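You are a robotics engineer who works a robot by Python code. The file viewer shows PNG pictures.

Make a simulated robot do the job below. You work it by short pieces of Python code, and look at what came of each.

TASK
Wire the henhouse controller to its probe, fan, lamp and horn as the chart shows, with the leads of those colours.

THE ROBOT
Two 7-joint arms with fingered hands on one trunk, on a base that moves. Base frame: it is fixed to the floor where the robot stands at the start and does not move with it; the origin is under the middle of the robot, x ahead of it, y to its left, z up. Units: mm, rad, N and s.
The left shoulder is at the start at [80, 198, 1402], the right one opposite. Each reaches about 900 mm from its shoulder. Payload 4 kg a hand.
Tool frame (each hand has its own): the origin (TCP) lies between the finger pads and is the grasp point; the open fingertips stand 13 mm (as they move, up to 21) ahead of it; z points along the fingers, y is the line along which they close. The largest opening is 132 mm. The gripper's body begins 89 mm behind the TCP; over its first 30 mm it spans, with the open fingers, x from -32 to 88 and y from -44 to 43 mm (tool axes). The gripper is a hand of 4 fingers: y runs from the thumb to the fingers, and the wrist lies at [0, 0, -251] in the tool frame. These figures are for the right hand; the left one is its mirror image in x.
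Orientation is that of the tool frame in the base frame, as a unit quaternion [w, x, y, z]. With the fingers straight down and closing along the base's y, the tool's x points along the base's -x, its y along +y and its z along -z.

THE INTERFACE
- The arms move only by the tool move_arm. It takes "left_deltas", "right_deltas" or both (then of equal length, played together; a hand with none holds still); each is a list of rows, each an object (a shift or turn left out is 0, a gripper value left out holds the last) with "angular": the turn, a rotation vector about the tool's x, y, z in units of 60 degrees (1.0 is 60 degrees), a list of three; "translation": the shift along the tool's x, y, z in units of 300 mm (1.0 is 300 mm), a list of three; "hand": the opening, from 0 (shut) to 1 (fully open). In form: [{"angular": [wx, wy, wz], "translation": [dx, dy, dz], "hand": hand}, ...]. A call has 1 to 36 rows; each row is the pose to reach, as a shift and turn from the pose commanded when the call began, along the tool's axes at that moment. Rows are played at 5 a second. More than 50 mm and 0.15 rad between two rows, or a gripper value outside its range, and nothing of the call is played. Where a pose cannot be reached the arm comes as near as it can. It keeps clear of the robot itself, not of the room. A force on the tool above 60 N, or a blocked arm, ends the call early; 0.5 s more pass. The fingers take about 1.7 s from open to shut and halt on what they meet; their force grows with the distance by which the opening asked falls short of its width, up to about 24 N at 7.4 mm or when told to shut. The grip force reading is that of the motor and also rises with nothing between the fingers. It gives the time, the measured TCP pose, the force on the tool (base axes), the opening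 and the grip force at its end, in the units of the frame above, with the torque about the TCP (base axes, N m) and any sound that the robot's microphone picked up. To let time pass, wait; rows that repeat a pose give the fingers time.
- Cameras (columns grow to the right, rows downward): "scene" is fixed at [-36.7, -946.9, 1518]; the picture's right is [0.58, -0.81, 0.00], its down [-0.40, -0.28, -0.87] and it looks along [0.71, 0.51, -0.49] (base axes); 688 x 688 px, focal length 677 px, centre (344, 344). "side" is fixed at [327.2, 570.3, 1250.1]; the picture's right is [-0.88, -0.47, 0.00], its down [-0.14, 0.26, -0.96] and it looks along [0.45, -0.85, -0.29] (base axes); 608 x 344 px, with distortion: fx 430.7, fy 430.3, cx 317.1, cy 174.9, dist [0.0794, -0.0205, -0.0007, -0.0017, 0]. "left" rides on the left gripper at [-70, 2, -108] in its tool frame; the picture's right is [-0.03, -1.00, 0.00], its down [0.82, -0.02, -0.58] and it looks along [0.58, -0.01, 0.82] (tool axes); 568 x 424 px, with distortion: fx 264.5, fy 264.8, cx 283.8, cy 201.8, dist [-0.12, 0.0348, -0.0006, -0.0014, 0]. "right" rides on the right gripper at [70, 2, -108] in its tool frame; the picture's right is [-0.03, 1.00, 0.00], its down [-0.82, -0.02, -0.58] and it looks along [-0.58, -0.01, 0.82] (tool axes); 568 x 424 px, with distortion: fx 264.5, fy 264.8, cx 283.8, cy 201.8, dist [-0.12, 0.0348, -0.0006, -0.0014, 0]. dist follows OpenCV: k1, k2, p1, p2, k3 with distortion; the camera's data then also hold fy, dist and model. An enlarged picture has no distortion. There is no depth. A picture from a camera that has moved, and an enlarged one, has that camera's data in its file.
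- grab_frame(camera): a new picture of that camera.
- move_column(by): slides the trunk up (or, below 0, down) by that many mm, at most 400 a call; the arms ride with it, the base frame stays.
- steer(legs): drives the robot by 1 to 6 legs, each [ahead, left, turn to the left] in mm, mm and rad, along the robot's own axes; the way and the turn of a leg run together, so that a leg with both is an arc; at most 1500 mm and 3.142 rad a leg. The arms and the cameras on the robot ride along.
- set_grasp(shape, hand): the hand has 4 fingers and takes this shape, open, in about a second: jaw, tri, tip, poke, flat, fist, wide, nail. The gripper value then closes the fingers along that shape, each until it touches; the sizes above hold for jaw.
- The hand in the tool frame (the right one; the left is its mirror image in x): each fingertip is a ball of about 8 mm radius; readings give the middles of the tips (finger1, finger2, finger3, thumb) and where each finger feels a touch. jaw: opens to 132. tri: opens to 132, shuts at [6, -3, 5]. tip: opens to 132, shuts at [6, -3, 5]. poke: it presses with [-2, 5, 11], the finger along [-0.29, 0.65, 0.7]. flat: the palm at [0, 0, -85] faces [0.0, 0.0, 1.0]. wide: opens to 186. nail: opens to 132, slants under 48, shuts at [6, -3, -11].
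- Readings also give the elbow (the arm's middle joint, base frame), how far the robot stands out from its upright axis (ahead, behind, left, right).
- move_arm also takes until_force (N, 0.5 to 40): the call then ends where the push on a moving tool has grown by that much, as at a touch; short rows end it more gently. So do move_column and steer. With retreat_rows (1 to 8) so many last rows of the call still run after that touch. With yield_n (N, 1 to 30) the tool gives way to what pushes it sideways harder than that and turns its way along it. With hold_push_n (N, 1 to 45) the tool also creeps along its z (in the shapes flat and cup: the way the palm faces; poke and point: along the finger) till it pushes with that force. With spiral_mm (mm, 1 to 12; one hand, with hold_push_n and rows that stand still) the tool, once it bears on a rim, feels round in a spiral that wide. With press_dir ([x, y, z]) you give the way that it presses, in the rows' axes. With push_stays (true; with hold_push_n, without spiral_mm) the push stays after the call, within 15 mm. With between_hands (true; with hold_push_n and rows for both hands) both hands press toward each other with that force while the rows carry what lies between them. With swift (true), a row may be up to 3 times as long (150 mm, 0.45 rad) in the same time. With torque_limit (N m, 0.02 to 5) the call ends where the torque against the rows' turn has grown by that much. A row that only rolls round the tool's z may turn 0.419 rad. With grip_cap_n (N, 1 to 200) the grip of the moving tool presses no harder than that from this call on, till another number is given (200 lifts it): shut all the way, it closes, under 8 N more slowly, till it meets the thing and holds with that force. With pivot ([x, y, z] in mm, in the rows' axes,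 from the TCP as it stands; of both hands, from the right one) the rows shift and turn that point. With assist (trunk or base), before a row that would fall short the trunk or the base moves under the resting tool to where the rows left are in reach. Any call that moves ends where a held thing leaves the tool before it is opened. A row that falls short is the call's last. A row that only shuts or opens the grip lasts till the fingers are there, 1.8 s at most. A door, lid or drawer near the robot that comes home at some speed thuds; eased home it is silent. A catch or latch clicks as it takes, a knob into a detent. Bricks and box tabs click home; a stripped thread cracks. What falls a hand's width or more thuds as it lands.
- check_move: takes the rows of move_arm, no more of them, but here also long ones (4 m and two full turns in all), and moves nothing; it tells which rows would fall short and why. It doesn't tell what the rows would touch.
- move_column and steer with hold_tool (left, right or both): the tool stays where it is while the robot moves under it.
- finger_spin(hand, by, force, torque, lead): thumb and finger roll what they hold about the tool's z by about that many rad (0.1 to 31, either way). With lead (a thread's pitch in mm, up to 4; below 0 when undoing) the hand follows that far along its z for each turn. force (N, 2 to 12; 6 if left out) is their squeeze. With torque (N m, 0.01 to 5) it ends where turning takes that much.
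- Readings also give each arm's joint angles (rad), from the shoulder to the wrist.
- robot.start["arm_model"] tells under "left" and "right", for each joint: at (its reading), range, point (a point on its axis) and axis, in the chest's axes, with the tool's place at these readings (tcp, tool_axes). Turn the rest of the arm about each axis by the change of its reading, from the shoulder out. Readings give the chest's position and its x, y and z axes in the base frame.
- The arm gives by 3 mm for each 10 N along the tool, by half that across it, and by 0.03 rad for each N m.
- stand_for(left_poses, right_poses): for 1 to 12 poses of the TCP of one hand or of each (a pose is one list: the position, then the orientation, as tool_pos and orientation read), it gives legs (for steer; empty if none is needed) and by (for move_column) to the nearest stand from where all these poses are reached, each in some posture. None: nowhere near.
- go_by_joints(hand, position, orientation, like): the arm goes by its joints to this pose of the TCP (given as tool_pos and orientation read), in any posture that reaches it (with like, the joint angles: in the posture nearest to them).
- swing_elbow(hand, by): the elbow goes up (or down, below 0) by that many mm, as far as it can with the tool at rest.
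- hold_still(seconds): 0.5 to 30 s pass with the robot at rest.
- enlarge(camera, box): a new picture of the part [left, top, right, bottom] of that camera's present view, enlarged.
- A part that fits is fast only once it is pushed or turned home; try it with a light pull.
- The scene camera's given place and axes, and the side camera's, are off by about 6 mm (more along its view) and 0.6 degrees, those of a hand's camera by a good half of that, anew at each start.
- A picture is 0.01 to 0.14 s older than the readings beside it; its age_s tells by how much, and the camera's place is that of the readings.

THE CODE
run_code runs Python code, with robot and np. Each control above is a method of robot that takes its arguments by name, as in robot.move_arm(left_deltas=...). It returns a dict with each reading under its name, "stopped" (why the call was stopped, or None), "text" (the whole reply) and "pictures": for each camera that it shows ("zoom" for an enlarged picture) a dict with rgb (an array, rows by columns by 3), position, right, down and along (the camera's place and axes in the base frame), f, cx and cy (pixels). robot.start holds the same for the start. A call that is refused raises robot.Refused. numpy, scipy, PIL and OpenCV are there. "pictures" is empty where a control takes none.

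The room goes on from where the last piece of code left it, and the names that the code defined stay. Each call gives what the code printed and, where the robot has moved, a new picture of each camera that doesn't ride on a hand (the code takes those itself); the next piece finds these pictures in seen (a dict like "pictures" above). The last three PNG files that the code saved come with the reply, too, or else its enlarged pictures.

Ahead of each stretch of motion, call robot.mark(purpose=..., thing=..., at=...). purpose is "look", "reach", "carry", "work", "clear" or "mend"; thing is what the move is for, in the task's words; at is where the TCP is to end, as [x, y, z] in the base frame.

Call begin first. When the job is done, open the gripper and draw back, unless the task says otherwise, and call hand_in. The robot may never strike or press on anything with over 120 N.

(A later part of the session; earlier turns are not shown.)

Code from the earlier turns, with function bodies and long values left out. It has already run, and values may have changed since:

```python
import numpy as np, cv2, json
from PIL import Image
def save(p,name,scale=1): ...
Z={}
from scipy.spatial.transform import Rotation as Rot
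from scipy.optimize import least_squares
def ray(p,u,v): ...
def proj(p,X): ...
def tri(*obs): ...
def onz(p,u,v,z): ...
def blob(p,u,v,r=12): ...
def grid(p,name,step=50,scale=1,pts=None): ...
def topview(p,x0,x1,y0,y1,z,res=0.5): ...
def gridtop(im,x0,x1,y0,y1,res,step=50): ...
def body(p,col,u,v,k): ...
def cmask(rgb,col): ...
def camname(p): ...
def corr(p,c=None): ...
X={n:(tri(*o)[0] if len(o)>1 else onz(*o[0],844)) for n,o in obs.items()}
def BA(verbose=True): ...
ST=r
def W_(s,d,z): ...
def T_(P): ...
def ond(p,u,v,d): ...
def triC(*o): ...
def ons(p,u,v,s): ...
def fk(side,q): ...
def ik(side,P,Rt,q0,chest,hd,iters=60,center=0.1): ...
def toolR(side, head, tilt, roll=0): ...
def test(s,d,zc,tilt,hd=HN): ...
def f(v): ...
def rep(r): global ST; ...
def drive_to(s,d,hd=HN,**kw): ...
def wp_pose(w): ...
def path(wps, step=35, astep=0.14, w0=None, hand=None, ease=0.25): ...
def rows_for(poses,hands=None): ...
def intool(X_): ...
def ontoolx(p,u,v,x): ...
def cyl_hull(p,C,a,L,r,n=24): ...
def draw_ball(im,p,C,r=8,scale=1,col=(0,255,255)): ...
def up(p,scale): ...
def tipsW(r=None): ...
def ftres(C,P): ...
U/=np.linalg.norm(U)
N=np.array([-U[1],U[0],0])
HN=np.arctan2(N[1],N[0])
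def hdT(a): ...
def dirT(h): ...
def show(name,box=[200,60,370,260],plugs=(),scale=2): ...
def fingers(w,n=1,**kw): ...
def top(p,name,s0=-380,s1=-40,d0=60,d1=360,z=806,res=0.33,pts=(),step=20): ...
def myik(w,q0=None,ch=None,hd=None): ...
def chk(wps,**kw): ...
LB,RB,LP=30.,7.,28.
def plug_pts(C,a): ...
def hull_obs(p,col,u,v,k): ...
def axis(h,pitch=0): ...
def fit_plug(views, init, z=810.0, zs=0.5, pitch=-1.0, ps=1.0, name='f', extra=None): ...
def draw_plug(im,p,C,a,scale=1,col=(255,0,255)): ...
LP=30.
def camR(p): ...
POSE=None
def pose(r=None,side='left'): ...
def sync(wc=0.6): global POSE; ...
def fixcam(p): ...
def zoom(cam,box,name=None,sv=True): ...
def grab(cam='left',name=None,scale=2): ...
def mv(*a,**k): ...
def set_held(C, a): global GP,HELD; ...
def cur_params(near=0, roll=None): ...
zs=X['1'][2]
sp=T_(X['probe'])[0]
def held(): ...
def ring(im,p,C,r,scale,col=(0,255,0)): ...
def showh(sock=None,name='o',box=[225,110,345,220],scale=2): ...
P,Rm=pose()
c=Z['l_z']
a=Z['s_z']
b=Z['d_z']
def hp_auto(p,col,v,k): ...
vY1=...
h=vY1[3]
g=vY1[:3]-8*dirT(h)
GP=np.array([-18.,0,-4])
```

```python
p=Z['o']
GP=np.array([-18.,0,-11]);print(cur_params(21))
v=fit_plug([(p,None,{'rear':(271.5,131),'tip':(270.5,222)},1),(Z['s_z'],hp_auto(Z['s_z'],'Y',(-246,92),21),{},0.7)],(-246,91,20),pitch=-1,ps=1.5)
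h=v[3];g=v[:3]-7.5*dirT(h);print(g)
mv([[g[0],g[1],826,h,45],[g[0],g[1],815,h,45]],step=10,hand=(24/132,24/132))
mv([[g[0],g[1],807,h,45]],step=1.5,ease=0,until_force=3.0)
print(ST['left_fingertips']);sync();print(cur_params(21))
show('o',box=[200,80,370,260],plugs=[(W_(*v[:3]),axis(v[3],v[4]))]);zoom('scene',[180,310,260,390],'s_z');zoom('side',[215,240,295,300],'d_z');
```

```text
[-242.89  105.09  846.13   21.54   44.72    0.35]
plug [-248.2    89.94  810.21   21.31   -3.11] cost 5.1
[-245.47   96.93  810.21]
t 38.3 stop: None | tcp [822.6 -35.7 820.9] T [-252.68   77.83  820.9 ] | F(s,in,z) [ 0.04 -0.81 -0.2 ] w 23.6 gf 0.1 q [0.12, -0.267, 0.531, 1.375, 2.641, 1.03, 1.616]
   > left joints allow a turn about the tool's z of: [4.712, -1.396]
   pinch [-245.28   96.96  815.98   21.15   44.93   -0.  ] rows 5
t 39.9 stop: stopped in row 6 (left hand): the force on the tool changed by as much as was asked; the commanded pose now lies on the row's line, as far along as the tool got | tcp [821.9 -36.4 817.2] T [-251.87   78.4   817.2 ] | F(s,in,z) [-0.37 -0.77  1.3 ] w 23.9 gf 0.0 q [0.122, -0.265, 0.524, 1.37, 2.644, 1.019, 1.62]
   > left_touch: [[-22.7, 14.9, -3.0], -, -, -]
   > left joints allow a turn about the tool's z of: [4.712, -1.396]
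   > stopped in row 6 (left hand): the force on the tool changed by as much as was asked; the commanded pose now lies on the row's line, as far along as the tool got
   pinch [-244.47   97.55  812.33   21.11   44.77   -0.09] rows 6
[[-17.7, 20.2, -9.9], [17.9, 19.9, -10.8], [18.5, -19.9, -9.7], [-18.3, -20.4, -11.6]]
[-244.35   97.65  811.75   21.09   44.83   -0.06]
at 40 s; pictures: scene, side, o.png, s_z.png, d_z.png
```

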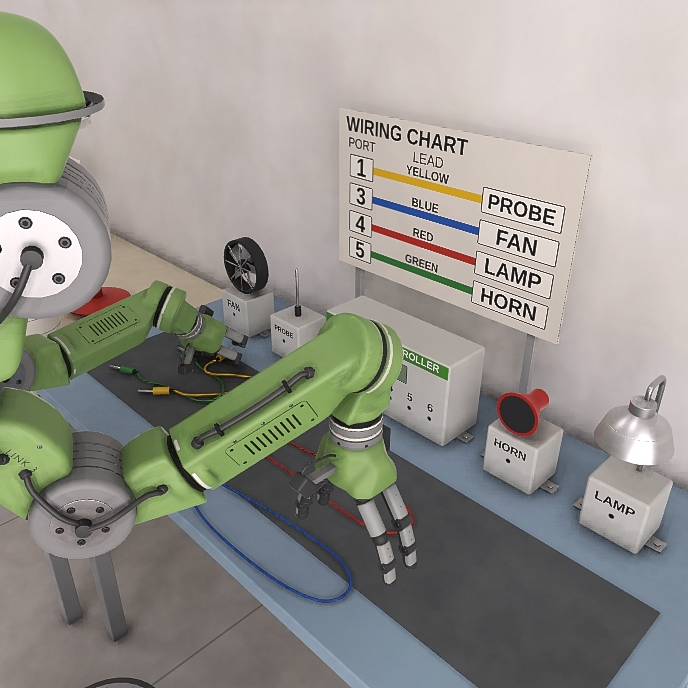

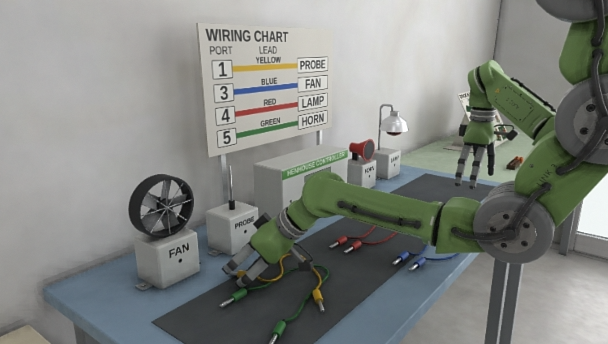

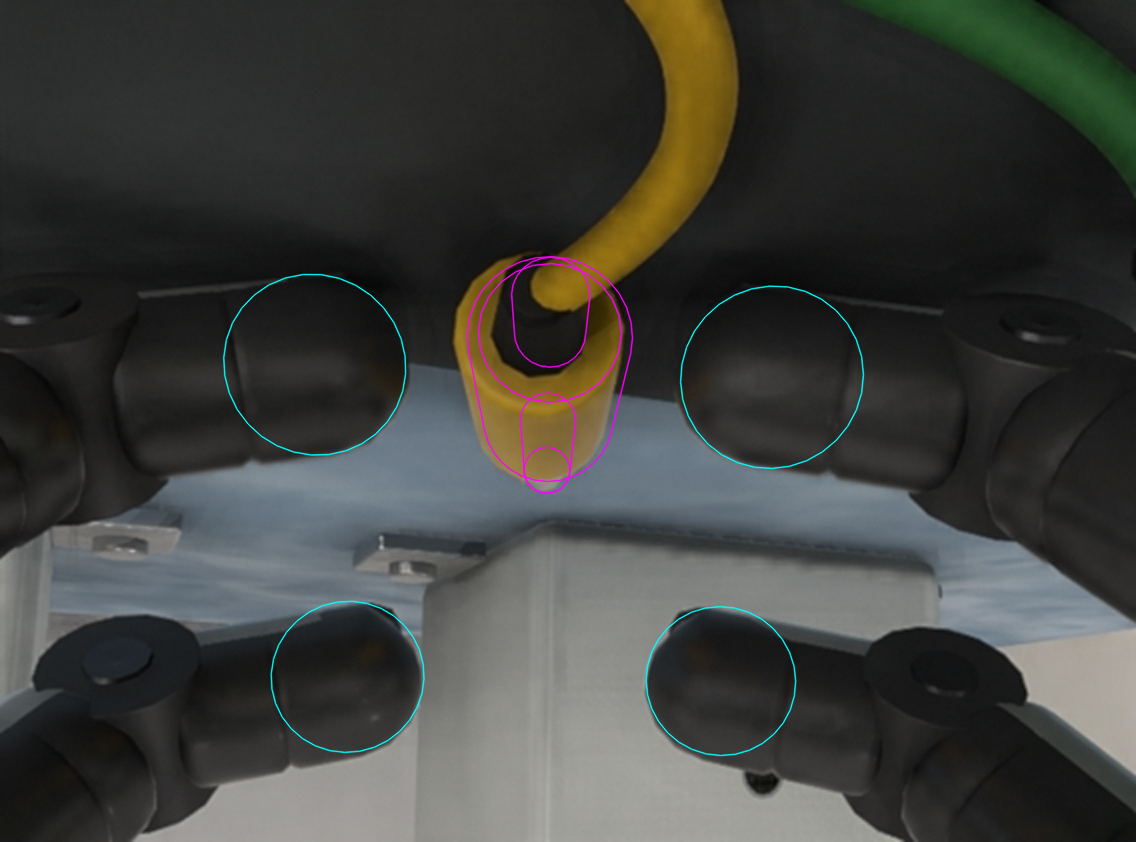

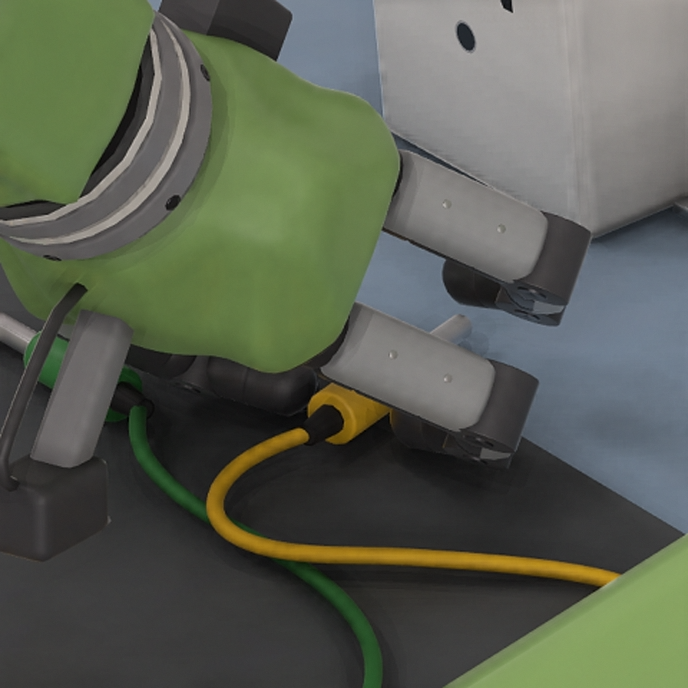

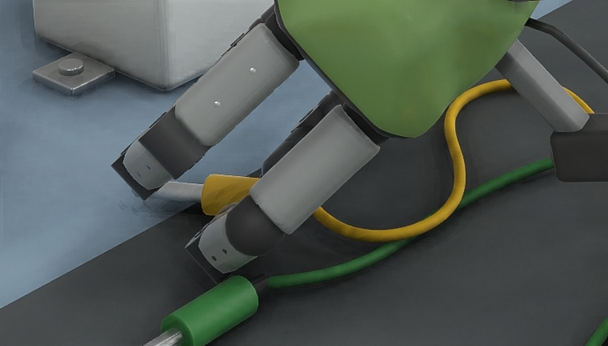

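```python
fingers(0,grip_cap_n=6)
sync();set_held(W_(*v[:3]),axis(v[3],v[4])) if False else None
def set_held(C,a,k=(-18.8,0,-10.2)):
    global GP,HELD
    P,Rm=pose();c=Rm.T@(C-P);at=Rm.T@a;t=(np.array(k)-c)@at
    GP=c+t*at;HELD=dict(c=c,a=at,g=LB/2-t);print('held',GP,at,'g',round(HELD['g'],1),'lean',np.degrees(np.arctan2(at[2],at[0])).round(1))
set_held(W_(*v[:3]),axis(v[3],v[4]))
showh(None,'o0',box=[225,120,345,230])
c=cur_params(21)
robot.mark(purpose='carry',thing='yellow lead, first plug to the probe socket',at=wp_pose([sp,24,zs,0,65,20])[0].tolist())
mv([[c[0]+2,c[1]-2,828,c[3]-1,45,0]],step=7)
print(ST['left_fingertips']);showh(None,'o',box=[225,120,345,230]);zoom('side',[215,230,295,290],'d_z');
```

```text
t 41.2 stop: None | tcp [823.4 -37.2 817.2] T [-251.34   76.79  817.2 ] | F(s,in,z) [0.72 0.53 1.3 ] w 5.9 gf 6.0 q [0.122, -0.267, 0.524, 1.372, 2.644, 1.019, 1.621]
   > left_touch: [[-21.0, 6.7, -6.8], -, -, [-21.1, -9.6, -6.2]]
   > left joints allow a turn about the tool's z of: [4.712, -1.396]
   tips [[-17.9, 12.6, -10.5], [18.6, 6.9, -10.7], [17.8, -6.9, -10.4], [-18.0, -14.7, -11.4]]
held [-18.77  -0.65 -10.23] [ 0.67 -0.    0.74] g 23.3 lean 48.0
t 42.5 stop: None | tcp [824.5 -38.4 833.4] T [-250.34   75.5   833.4 ] | F(s,in,z) [-0.69 -0.73  1.  ] w 4.8 gf 3.0 q [0.115, -0.278, 0.552, 1.4, 2.634, 1.065, 1.593]
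   > left_touch: [[-17.6, 6.7, -10.0], -, -, [-18.1, -8.4, -10.8]]
   > left joints allow a turn about the tool's z of: [4.712, -1.396]
   pinch [-243.76   94.9   827.27   20.62   45.27    0.18] rows 4
[[-18.0, 11.4, -9.8], [18.6, 6.9, -10.7], [18.4, -5.1, -11.0], [-17.8, -14.6, -10.9]]
at 42 s; pictures: scene, side, o0.png, o.png, d_z.png
```

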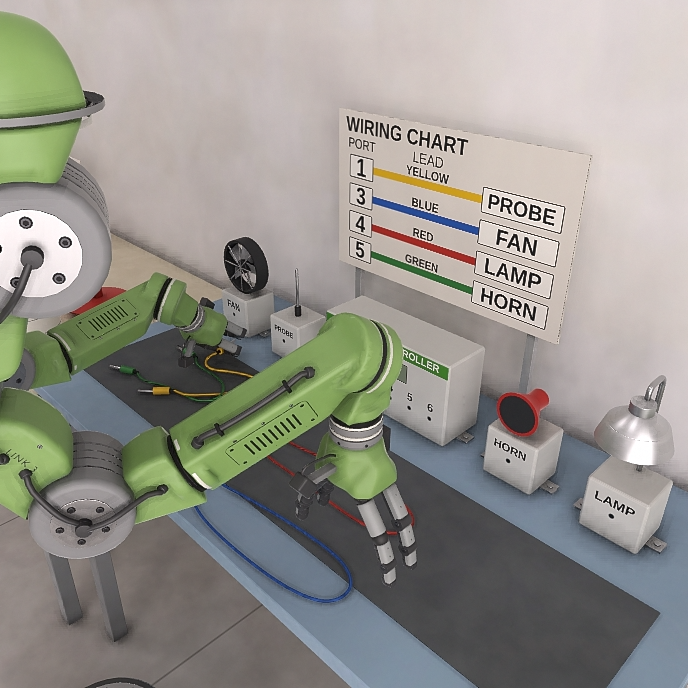

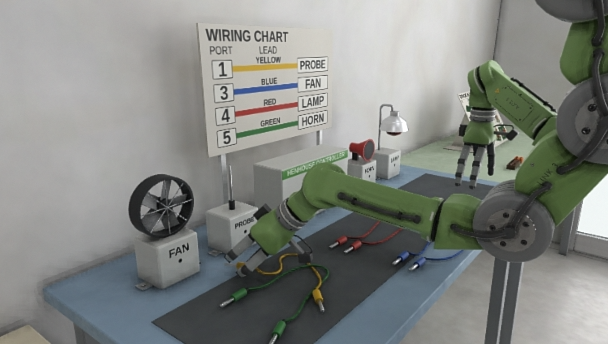

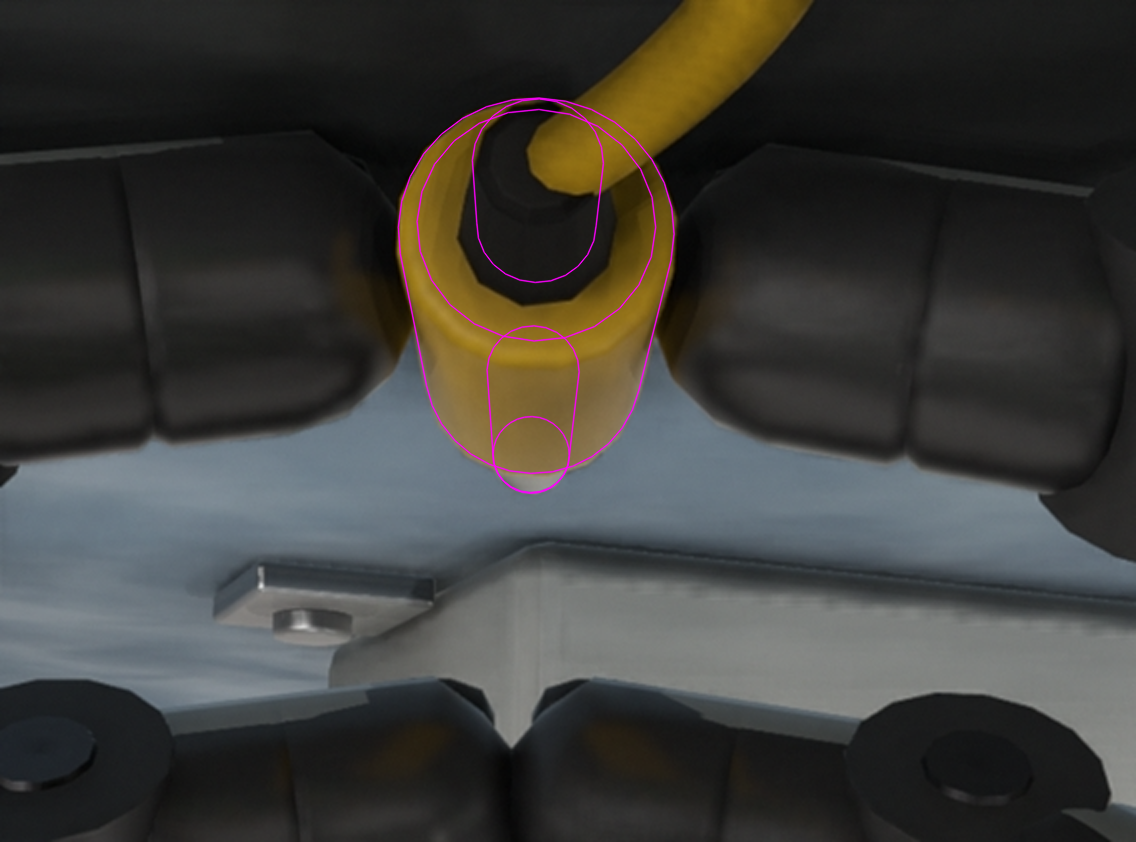

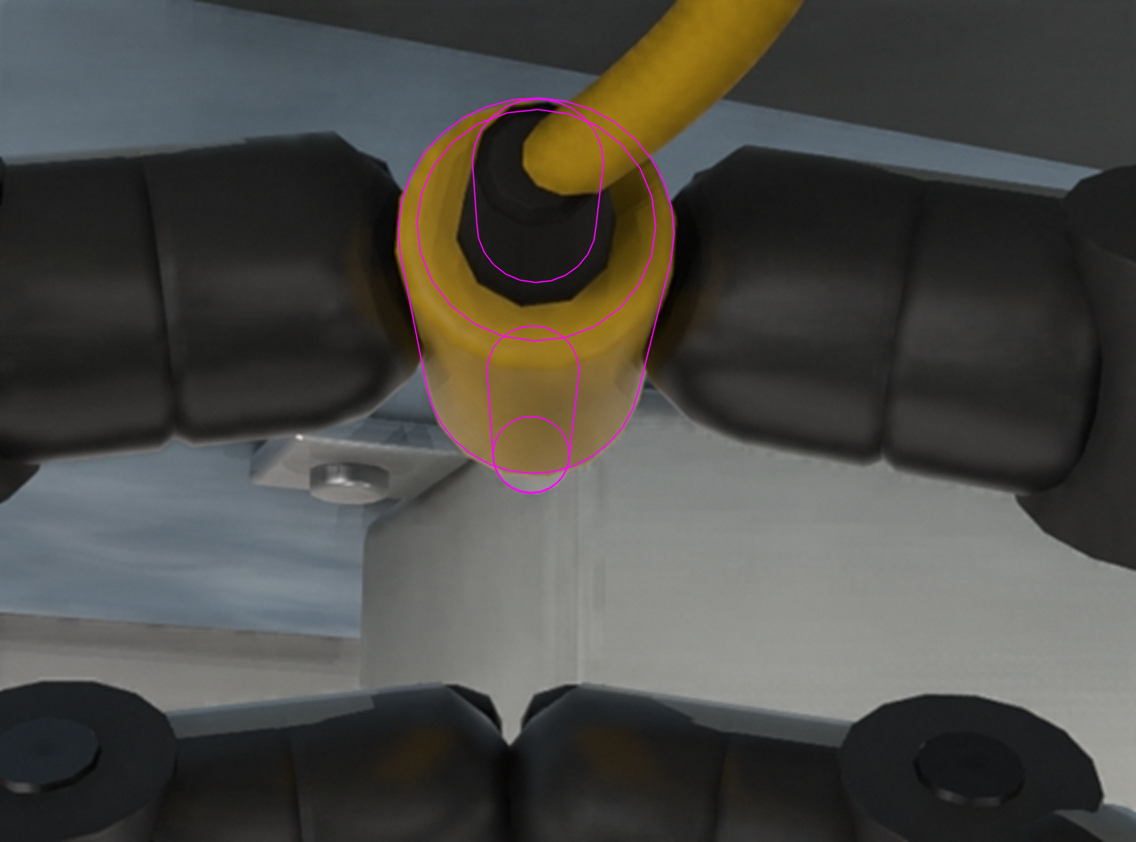

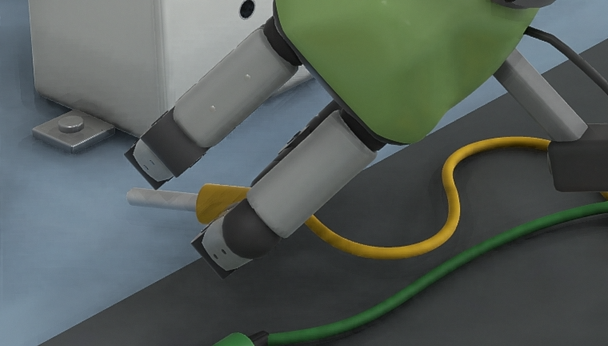

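```python
mv([[-215,88,848,12,46.5,10],[sp,72,zs+1,0,48,20],[sp,64,zs,0,48,20]],step=22,astep=0.1)
print(ST['left_fingertips']);showh('probe','o',box=[225,120,345,230]);zoom('side',[205,190,305,270],'d_z');zoom('scene',[220,290,310,380],'s_z');print(cur_params(0))
```

```text
t 44.4 stop: None | tcp [ 839.1 -137.7  850.5] T [-154.93   44.34  850.5 ] | F(s,in,z) [-0.02  0.1   0.9 ] w 4.8 gf 2.6 q [-0.133, -0.243, 0.55, 1.36, 2.447, 1.014, 1.412]
   > left_touch: [[-17.7, 6.2, -9.8], -, -, [-18.0, -8.6, -11.2]]
   > left joints allow a turn about the tool's z of: [4.887, -1.571]
   pinch [-158.05   64.48  844.02   -0.43   48.     19.42] rows 7
[[-17.3, 11.8, -10.7], [18.6, 6.9, -10.7], [18.4, -5.1, -11.0], [-17.8, -14.6, -10.9]]
[-158.29   64.65  844.67   -0.38   48.04   19.43]
at 44 s; pictures: scene, side, o.png, d_z.png, s_z.png
```

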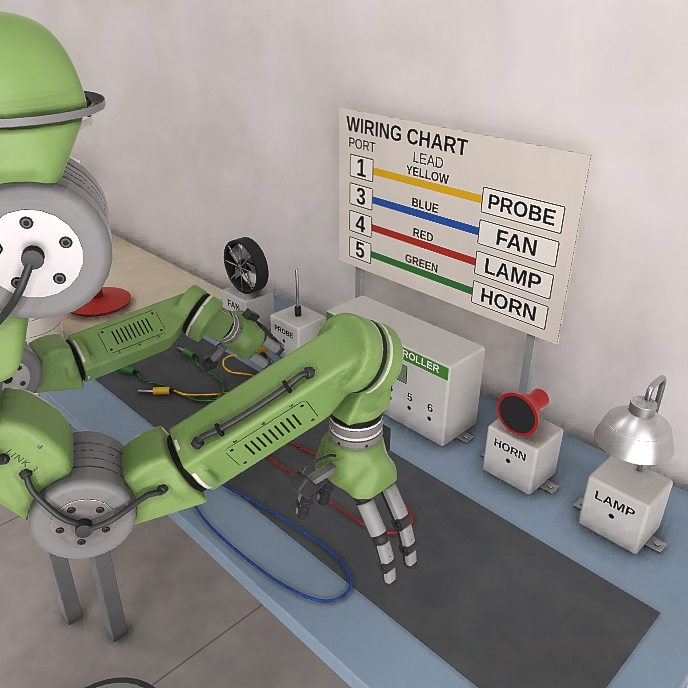

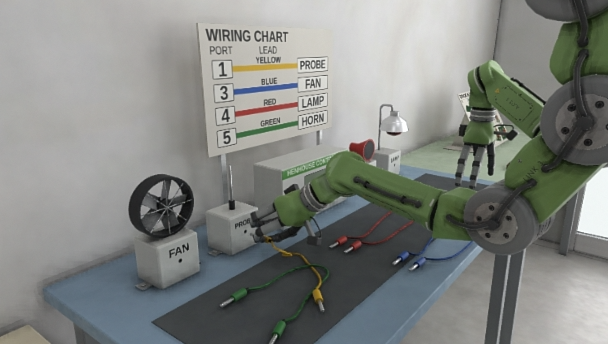

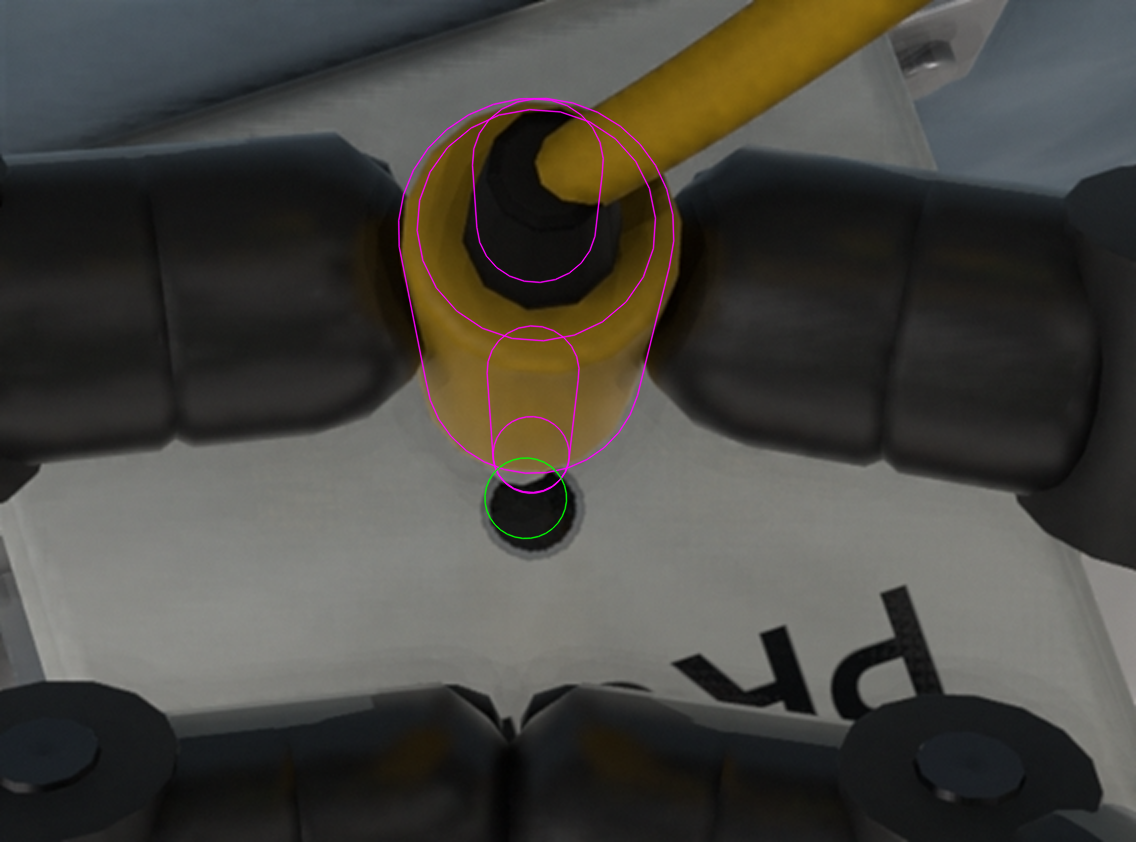

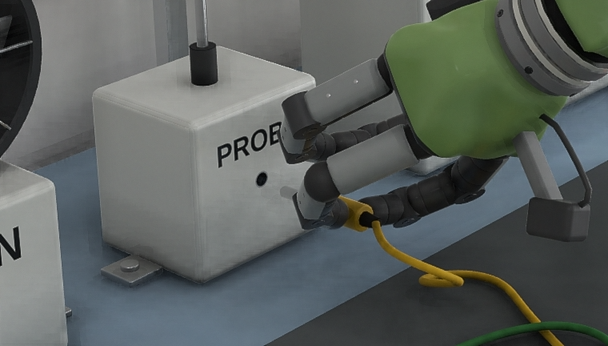

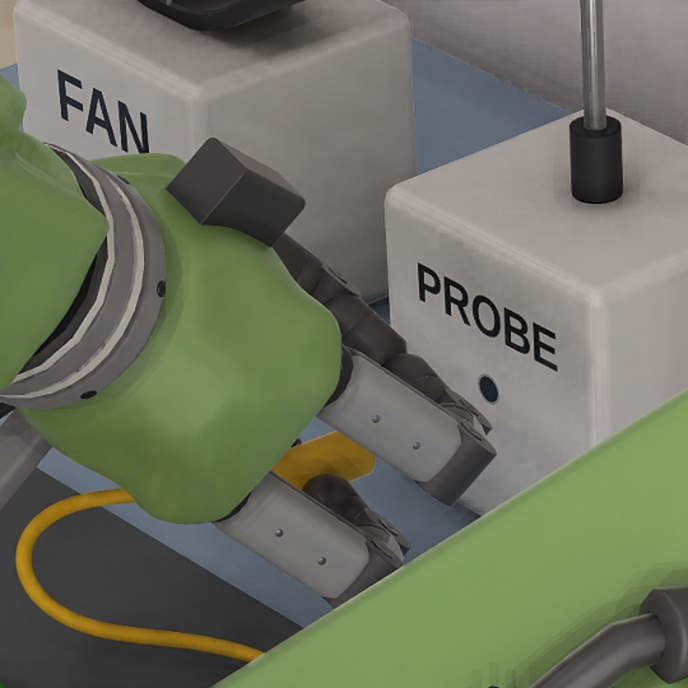

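```python
p=Z['o']
crop=p['rgb'][40:300,180:360].astype(float);crop=np.clip((crop/255)**0.7*255*1.2,0,255).astype(np.uint8)
im=cv2.resize(crop,None,fx=4,fy=4,interpolation=cv2.INTER_CUBIC)
for x in range(180,360,20): cv2.putText(im,str(x),((x-180)*4+2,12),0,0.4,(255,0,0),1);cv2.line(im,((x-180)*4+2,14),((x-180)*4+2,22),(255,0,0),1)
for y in range(40,300,20): cv2.putText(im,str(y),(10,(y-40)*4+6),0,0.4,(255,0,0),1);cv2.line(im,(0,(y-40)*4+2),(8,(y-40)*4+2),(255,0,0),1)
Image.fromarray(im).save('c.png')
```

```text
at 44 s; pictures: c.png
```

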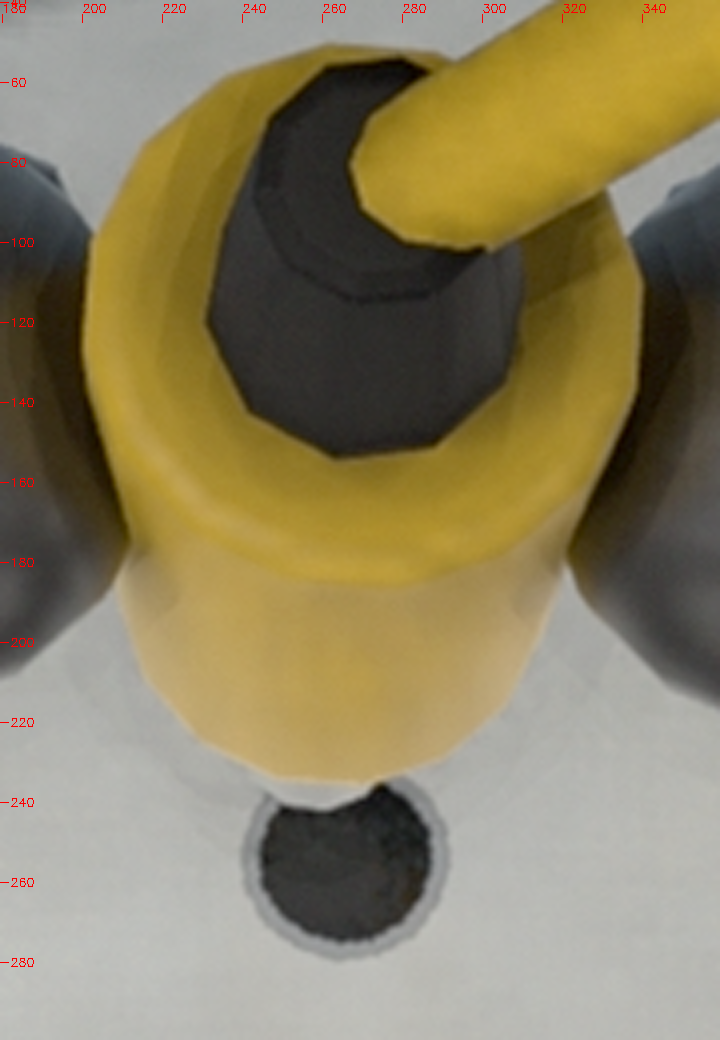

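```python
def refit_held(p,rear,tip,more=()):
    global GP
    C0,a0=held();P,Rm=pose();q=corr(p)
    def f(v):
        C=C0+v[:3];a=axis(v[3],v[4]);r=[(v[:3]@a0)/0.7]
        sc=140/q['f']
        r+=list((proj(q,C-a*LB/2)-rear)*sc/0.15)+list((proj(q,C+a*(LB/2+LP-3))-tip)*sc/0.15)
        for pp,uv in more:
            qq=corr(pp);r+=list((proj(qq,C+a*(LB/2+LP-3))-uv)*((C-qq['position'])@qq['along'])/qq['f']/1.0)
        return r
    s=least_squares(f,[0,0,0,hdT(a0),np.degrees(np.arcsin(a0[2]))]);v=s.x
    print('refit',v);set_held(C0+v[:3],axis(v[3],v[4]))
def offset(p,sock,uv):
    S=ond(p,*uv,0);C,a=held();tip=C+a*(LB/2+LP)
    print('socket seen',T_(S),'map',T_(X[sock]),'tip',T_(tip),'plug heading,pitch',round(hdT(a),1),round(np.degrees(np.arcsin(a[2])),1));return T_(S)
refit_held(Z['o'],(270.3,117.5),(259.5,223))
S=offset(Z['o'],'probe',(266,254))
b=Z['d_z'];C,a=held();print(proj(corr(b),C+a*42),proj(corr(b),X['probe']),proj(corr(b),C-a*24))
print(cur_params(0))
```

```text
refit [-0.02 -0.12  0.25 -0.98 -1.43]
held [-18.41  -0.78 -10.51] [0.65 0.02 0.76] g 23.3 lean 49.2
socket seen [-157.64    0.    846.51] map [-157.34    0.    845.42] tip [-157.36   11.39  843.82] plug heading,pitch -1.0 -1.4
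[280.21 188.56] [260.79 178.7 ] [371.86 220.69]
[-158.26   64.62  845.14   -0.38   48.04   19.43]
at 44 s; pictures: none, as the robot has not moved
```

```python
def rot_to(a,b):
    v=np.cross(a,b);n=np.linalg.norm(v)
    return np.eye(3) if n<1e-9 else Rot.from_rotvec(v/n*np.arctan2(n,a@b)).as_matrix()
def play(poses,hands=None,check=True,**kw):
    if POSE is None or POSE[2] is not ST: sync()
    rows=rows_for(poses,hands)
    if check:
        t=robot.check_move(left_deltas=rows)['text']
        if 'every row is in reach' not in t: print(t);raise RuntimeError('not in reach')
    r=rep(robot.move_arm(left_deltas=rows,**kw));print('   pinch',cur_params(0),'torque',r['left_wrist_torque'],'tips',r['left_fingertips']);return r
def enter(S,depth=12,force=3.0):
    P,Rm=pose();C,a=held();G0=T_(P+Rm@GP);rv=Rot.from_matrix(rot_to(a,N)).as_rotvec()
    d1=HELD['g']+LP-depth;n=int(np.ceil((G0[1]-d1)/3));ps=[]
    for i in range(1,n+1):
        k=min(1,i/2);R2=Rot.from_rotvec(rv*k).as_matrix()@Rm
        G=W_(G0[0]+k*(S[0]-G0[0]),G0[1]+(d1-G0[1])*i/n,G0[2]+k*(S[2]-G0[2]));ps.append((G-R2@GP,R2))
    return play(ps,until_force=force)
robot.mark(purpose='work',thing='yellow plug into the probe socket',at=wp_pose([sp,23,zs,0,68,20])[0].tolist())
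S[2]=846.3
enter(S)
showh('probe','o',box=[225,120,345,230]);zoom('side',[205,190,305,270],'d_z');zoom('scene',[230,290,310,370],'s_z');print(cur_params(0))
```

```text
t 46.5 stop: None | tcp [ 861.8 -142.8  852.7] T [-153.74   21.11  852.7 ] | F(s,in,z) [-0.13 -0.43 -1.  ] w 4.8 gf 3.1 q [-0.141, -0.161, 0.517, 1.293, 2.407, 0.979, 1.482]
   > left_touch: [[-18.2, 6.3, -9.7], -, -, [-18.6, -8.1, -11.1]]
   > left joints allow a turn about the tool's z of: [4.887, -1.571]
   pinch [-156.41   41.1   846.1     1.49   49.82   19.71] torque [0.01, 0.03, -0.02] tips [[-17.3, 11.8, -10.7], [18.6, 6.9, -10.7], [18.4, -5.1, -11.0], [-17.8, -14.6, -10.9]]
[-156.92   41.41  846.51    1.41   49.76   19.83]
at 46 s; pictures: scene, side, o.png, d_z.png, s_z.png
```

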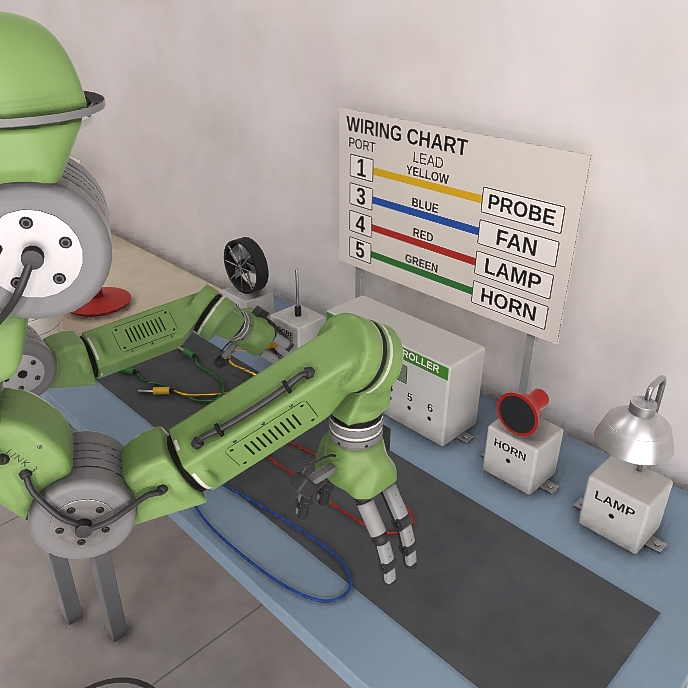

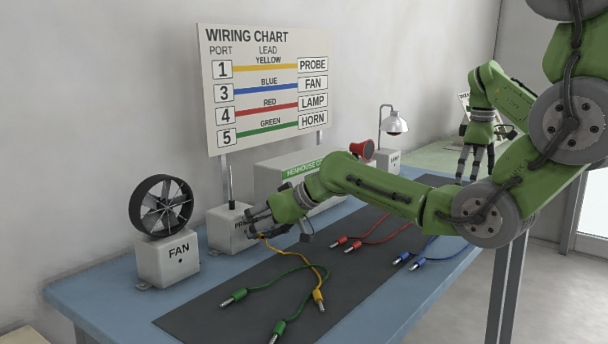

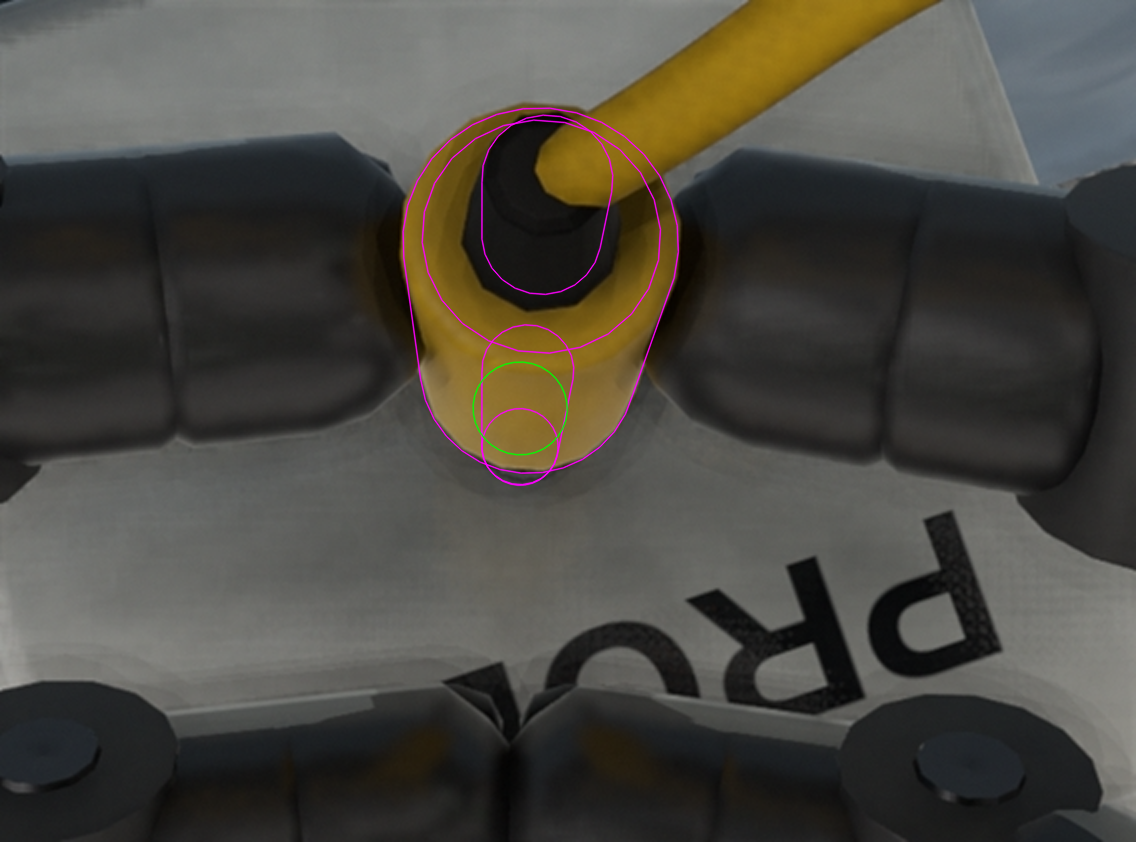

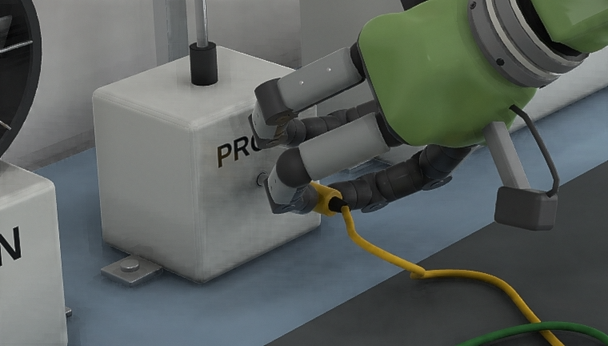

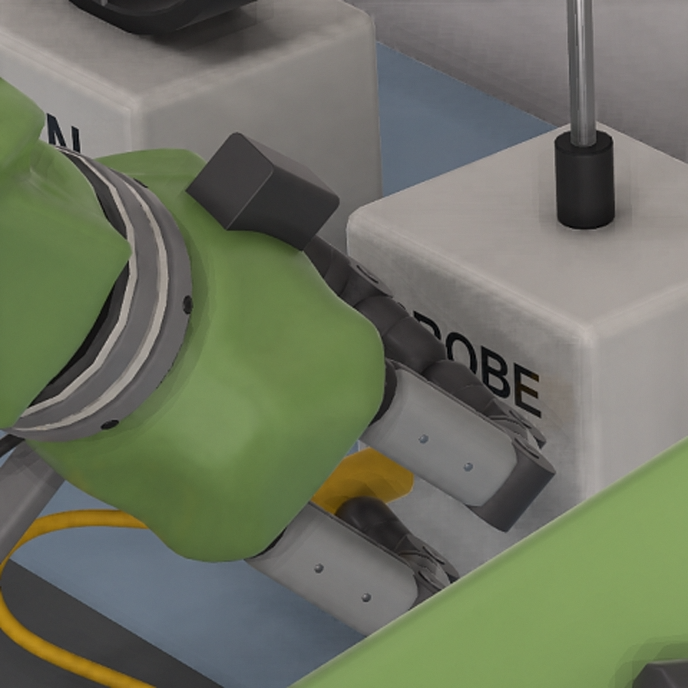

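```python
def lean_in(S,d1,tilt1,roll=None,n=8,force=4.0,**kw):
    if POSE is None or POSE[2] is not ST: sync()
    c=cur_params(0);ps=[]
    for i in range(1,n+1):
        k=i/n;ka=min(1,k*1.0)
        w=[c[0]+k*(S[0]-c[0]),c[1]+k*(d1-c[1]),c[2]+k*(S[2]-c[2]),c[3],c[4]+ka*(tilt1-c[4]),c[5] if roll is None else c[5]+k*(roll-c[5])]
        ps.append(wp_pose(w))
    return play(ps,until_force=force,**kw)
lean_in([-157.2,0,846.3],31,69)
showh('probe','o',box=[225,90,345,220]);zoom('side',[205,190,325,280],'d_z');zoom('scene',[220,300,300,380],'s_z');print(cur_params(0))
```

```text
t 48.7 stop: stopped in row 8 (left hand): the force on the tool changed by as much as was asked; the commanded pose now lies on the row's line, as far along as the tool got | tcp [ 865.9 -144.   858.8] T [-153.25   16.86  858.8 ] | F(s,in,z) [-1.47 -1.47  0.4 ] w 4.8 gf 5.9 q [-0.096, -0.194, 0.377, 1.335, 2.396, 0.487, 1.751]
   > left_touch: [[-17.2, 5.8, -8.4], -, -, [-17.6, -7.7, -11.0]]
   > left joints allow a turn about the tool's z of: [6.109, -1.222]
   > stopped in row 8 (left hand): the force on the tool changed by as much as was asked; the commanded pose now lies on the row's line, as far along as the tool got
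   pinch [-157.94   33.99  847.19    1.07   66.26   19.8 ] torque [0.02, 0.01, 0.0] tips [[-17.3, 11.8, -10.7], [18.0, 5.9, -12.2], [18.4, -5.1, -11.0], [-18.6, -13.1, -10.4]]
[-157.29   33.56  846.89    0.97   66.22   19.8 ]
at 49 s; pictures: scene, side, o.png, d_z.png, s_z.png
```

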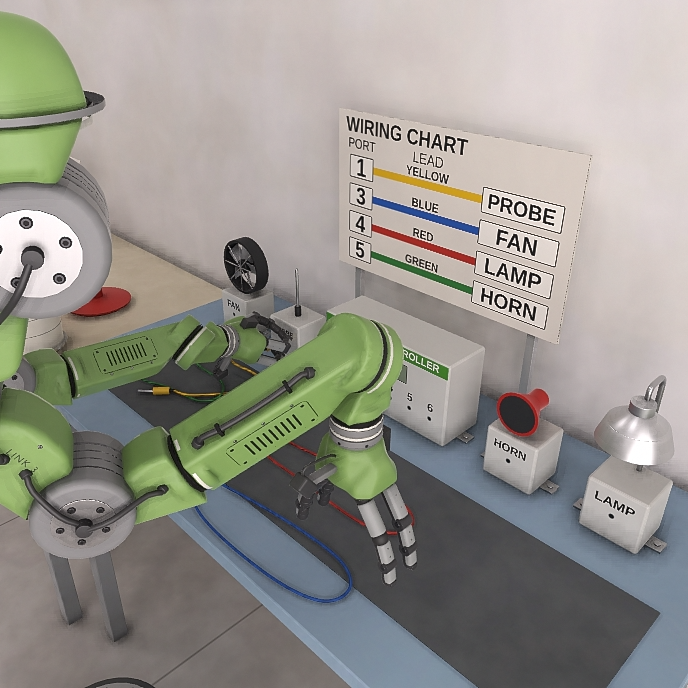

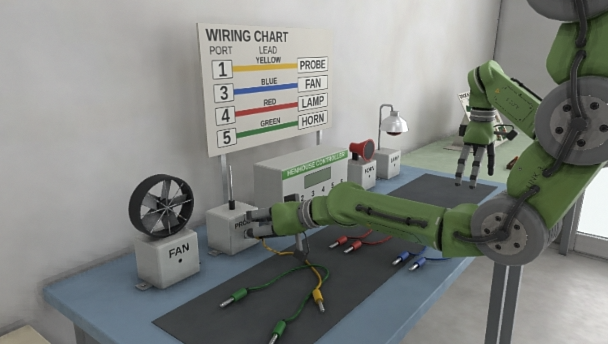

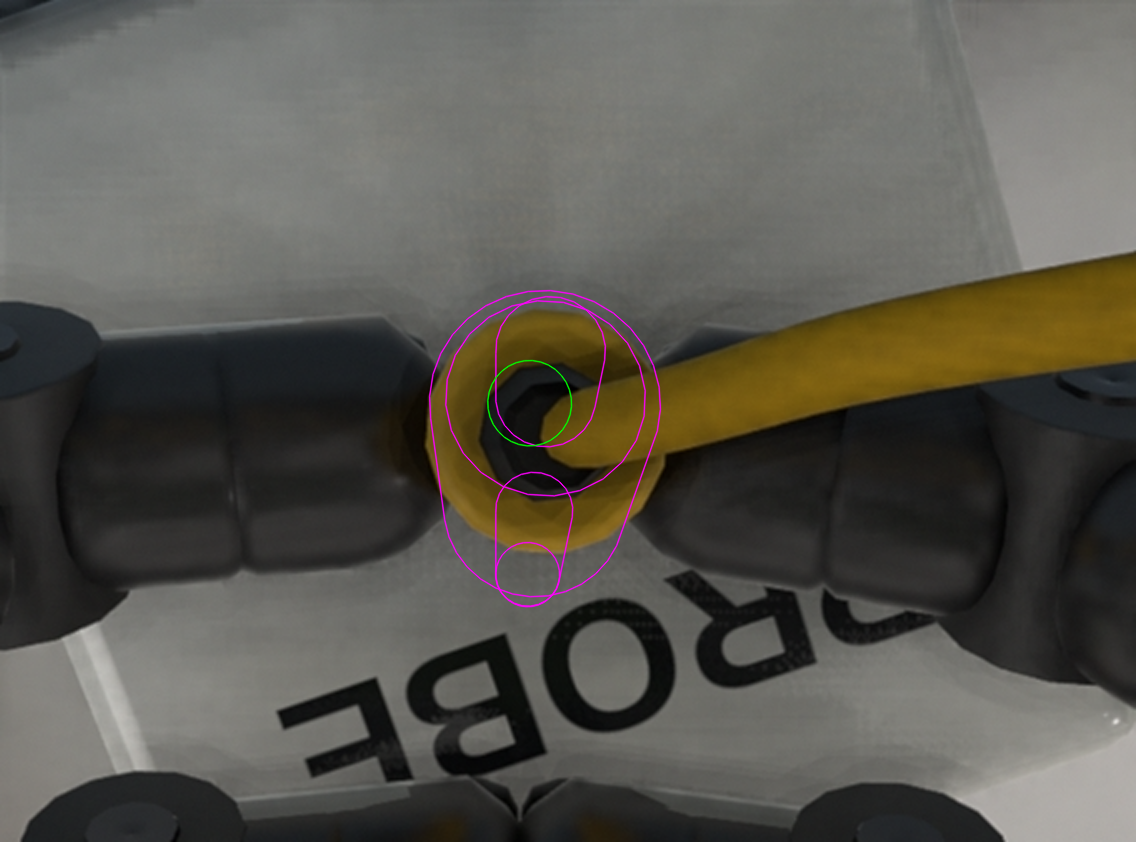

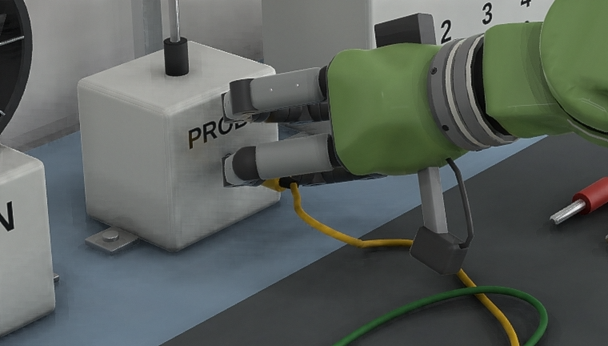

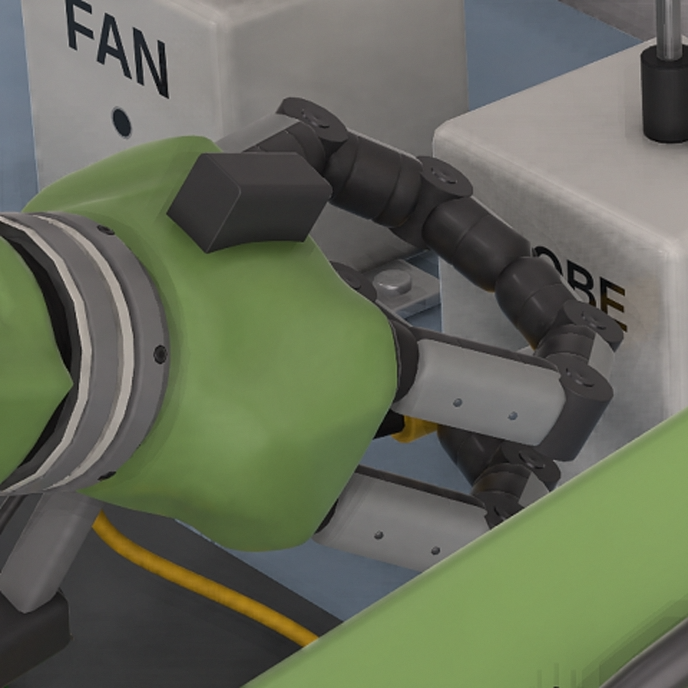

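```python
def press(S,d1,tilt1,force=12,step=1.5,cap=20,nt=3):
    if POSE is None or POSE[2] is not ST: sync()
    c=cur_params(0);ps=[];n=int(np.ceil((c[1]-d1)/step))
    for i in range(1,n+1):
        k=i/n;ka=min(1,i/nt)
        ps.append(wp_pose([c[0]+ka*(S[0]-c[0]),c[1]+k*(d1-c[1]),c[2]+ka*(S[2]-c[2]),c[3],c[4]+ka*(tilt1-c[4]),c[5]]))
    return play(ps,hands=[0]*n,until_force=force,grip_cap_n=cap)
fingers(0,grip_cap_n=24)
press([-157.4,0,846.5],18,71,force=12,cap=24)
showh('probe','o',box=[225,90,345,220]);zoom('side',[205,190,325,280],'d_z');zoom('scene',[230,300,310,380],'s_z');print(cur_params(0))
```

```text
t 49.8 stop: None | tcp [ 865.5 -144.4  858.8] T [-152.79   17.19  858.8 ] | F(s,in,z) [ 0.72 -1.81 -1.2 ] w 3.2 gf 10.4 q [-0.096, -0.194, 0.379, 1.335, 2.398, 0.487, 1.751]
   > left_touch: [[-17.1, 7.2, -6.9], -, -, [-18.3, -6.2, -10.9]]
   > left joints allow a turn about the tool's z of: [6.109, -1.222]
   tips [[-17.3, 11.8, -10.7], [18.2, 6.0, -10.5], [17.3, -4.8, -10.6], [-17.5, -12.9, -10.7]]
t 52.5 stop: stopped in row 11 (left hand): the force on the tool changed by as much as was asked; the commanded pose now lies on the row's line, as far along as the tool got | tcp [ 872.  -145.9  858.1] T [-152.41   10.53  858.1 ] | F(s,in,z) [ 0.79 -4.02  2.  ] w 2.7 gf 24.4 q [-0.08, -0.152, 0.304, 1.323, 2.311, 0.351, 1.906]
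   > left_touch: [[-18.3, 7.0, -6.5], -, -, [-18.9, -7.4, -8.6]]
   > left joints allow a turn about the tool's z of: [6.283, -1.047]
   > stopped in row 11 (left hand): the force on the tool changed by as much as was asked; the commanded pose now lies on the row's line, as far along as the tool got
   pinch [-157.51   26.64  845.27    1.09   70.7    19.66] torque [0.03, 0.1, -0.01] tips [[-17.3, 11.8, -10.7], [18.8, 5.7, -12.4], [17.5, -4.1, -12.1], [-18.9, -11.6, -11.0]]
[-157.99   27.01  845.37    1.05   70.71   19.67]
at 53 s; pictures: scene, side, o.png, d_z.png, s_z.png
```

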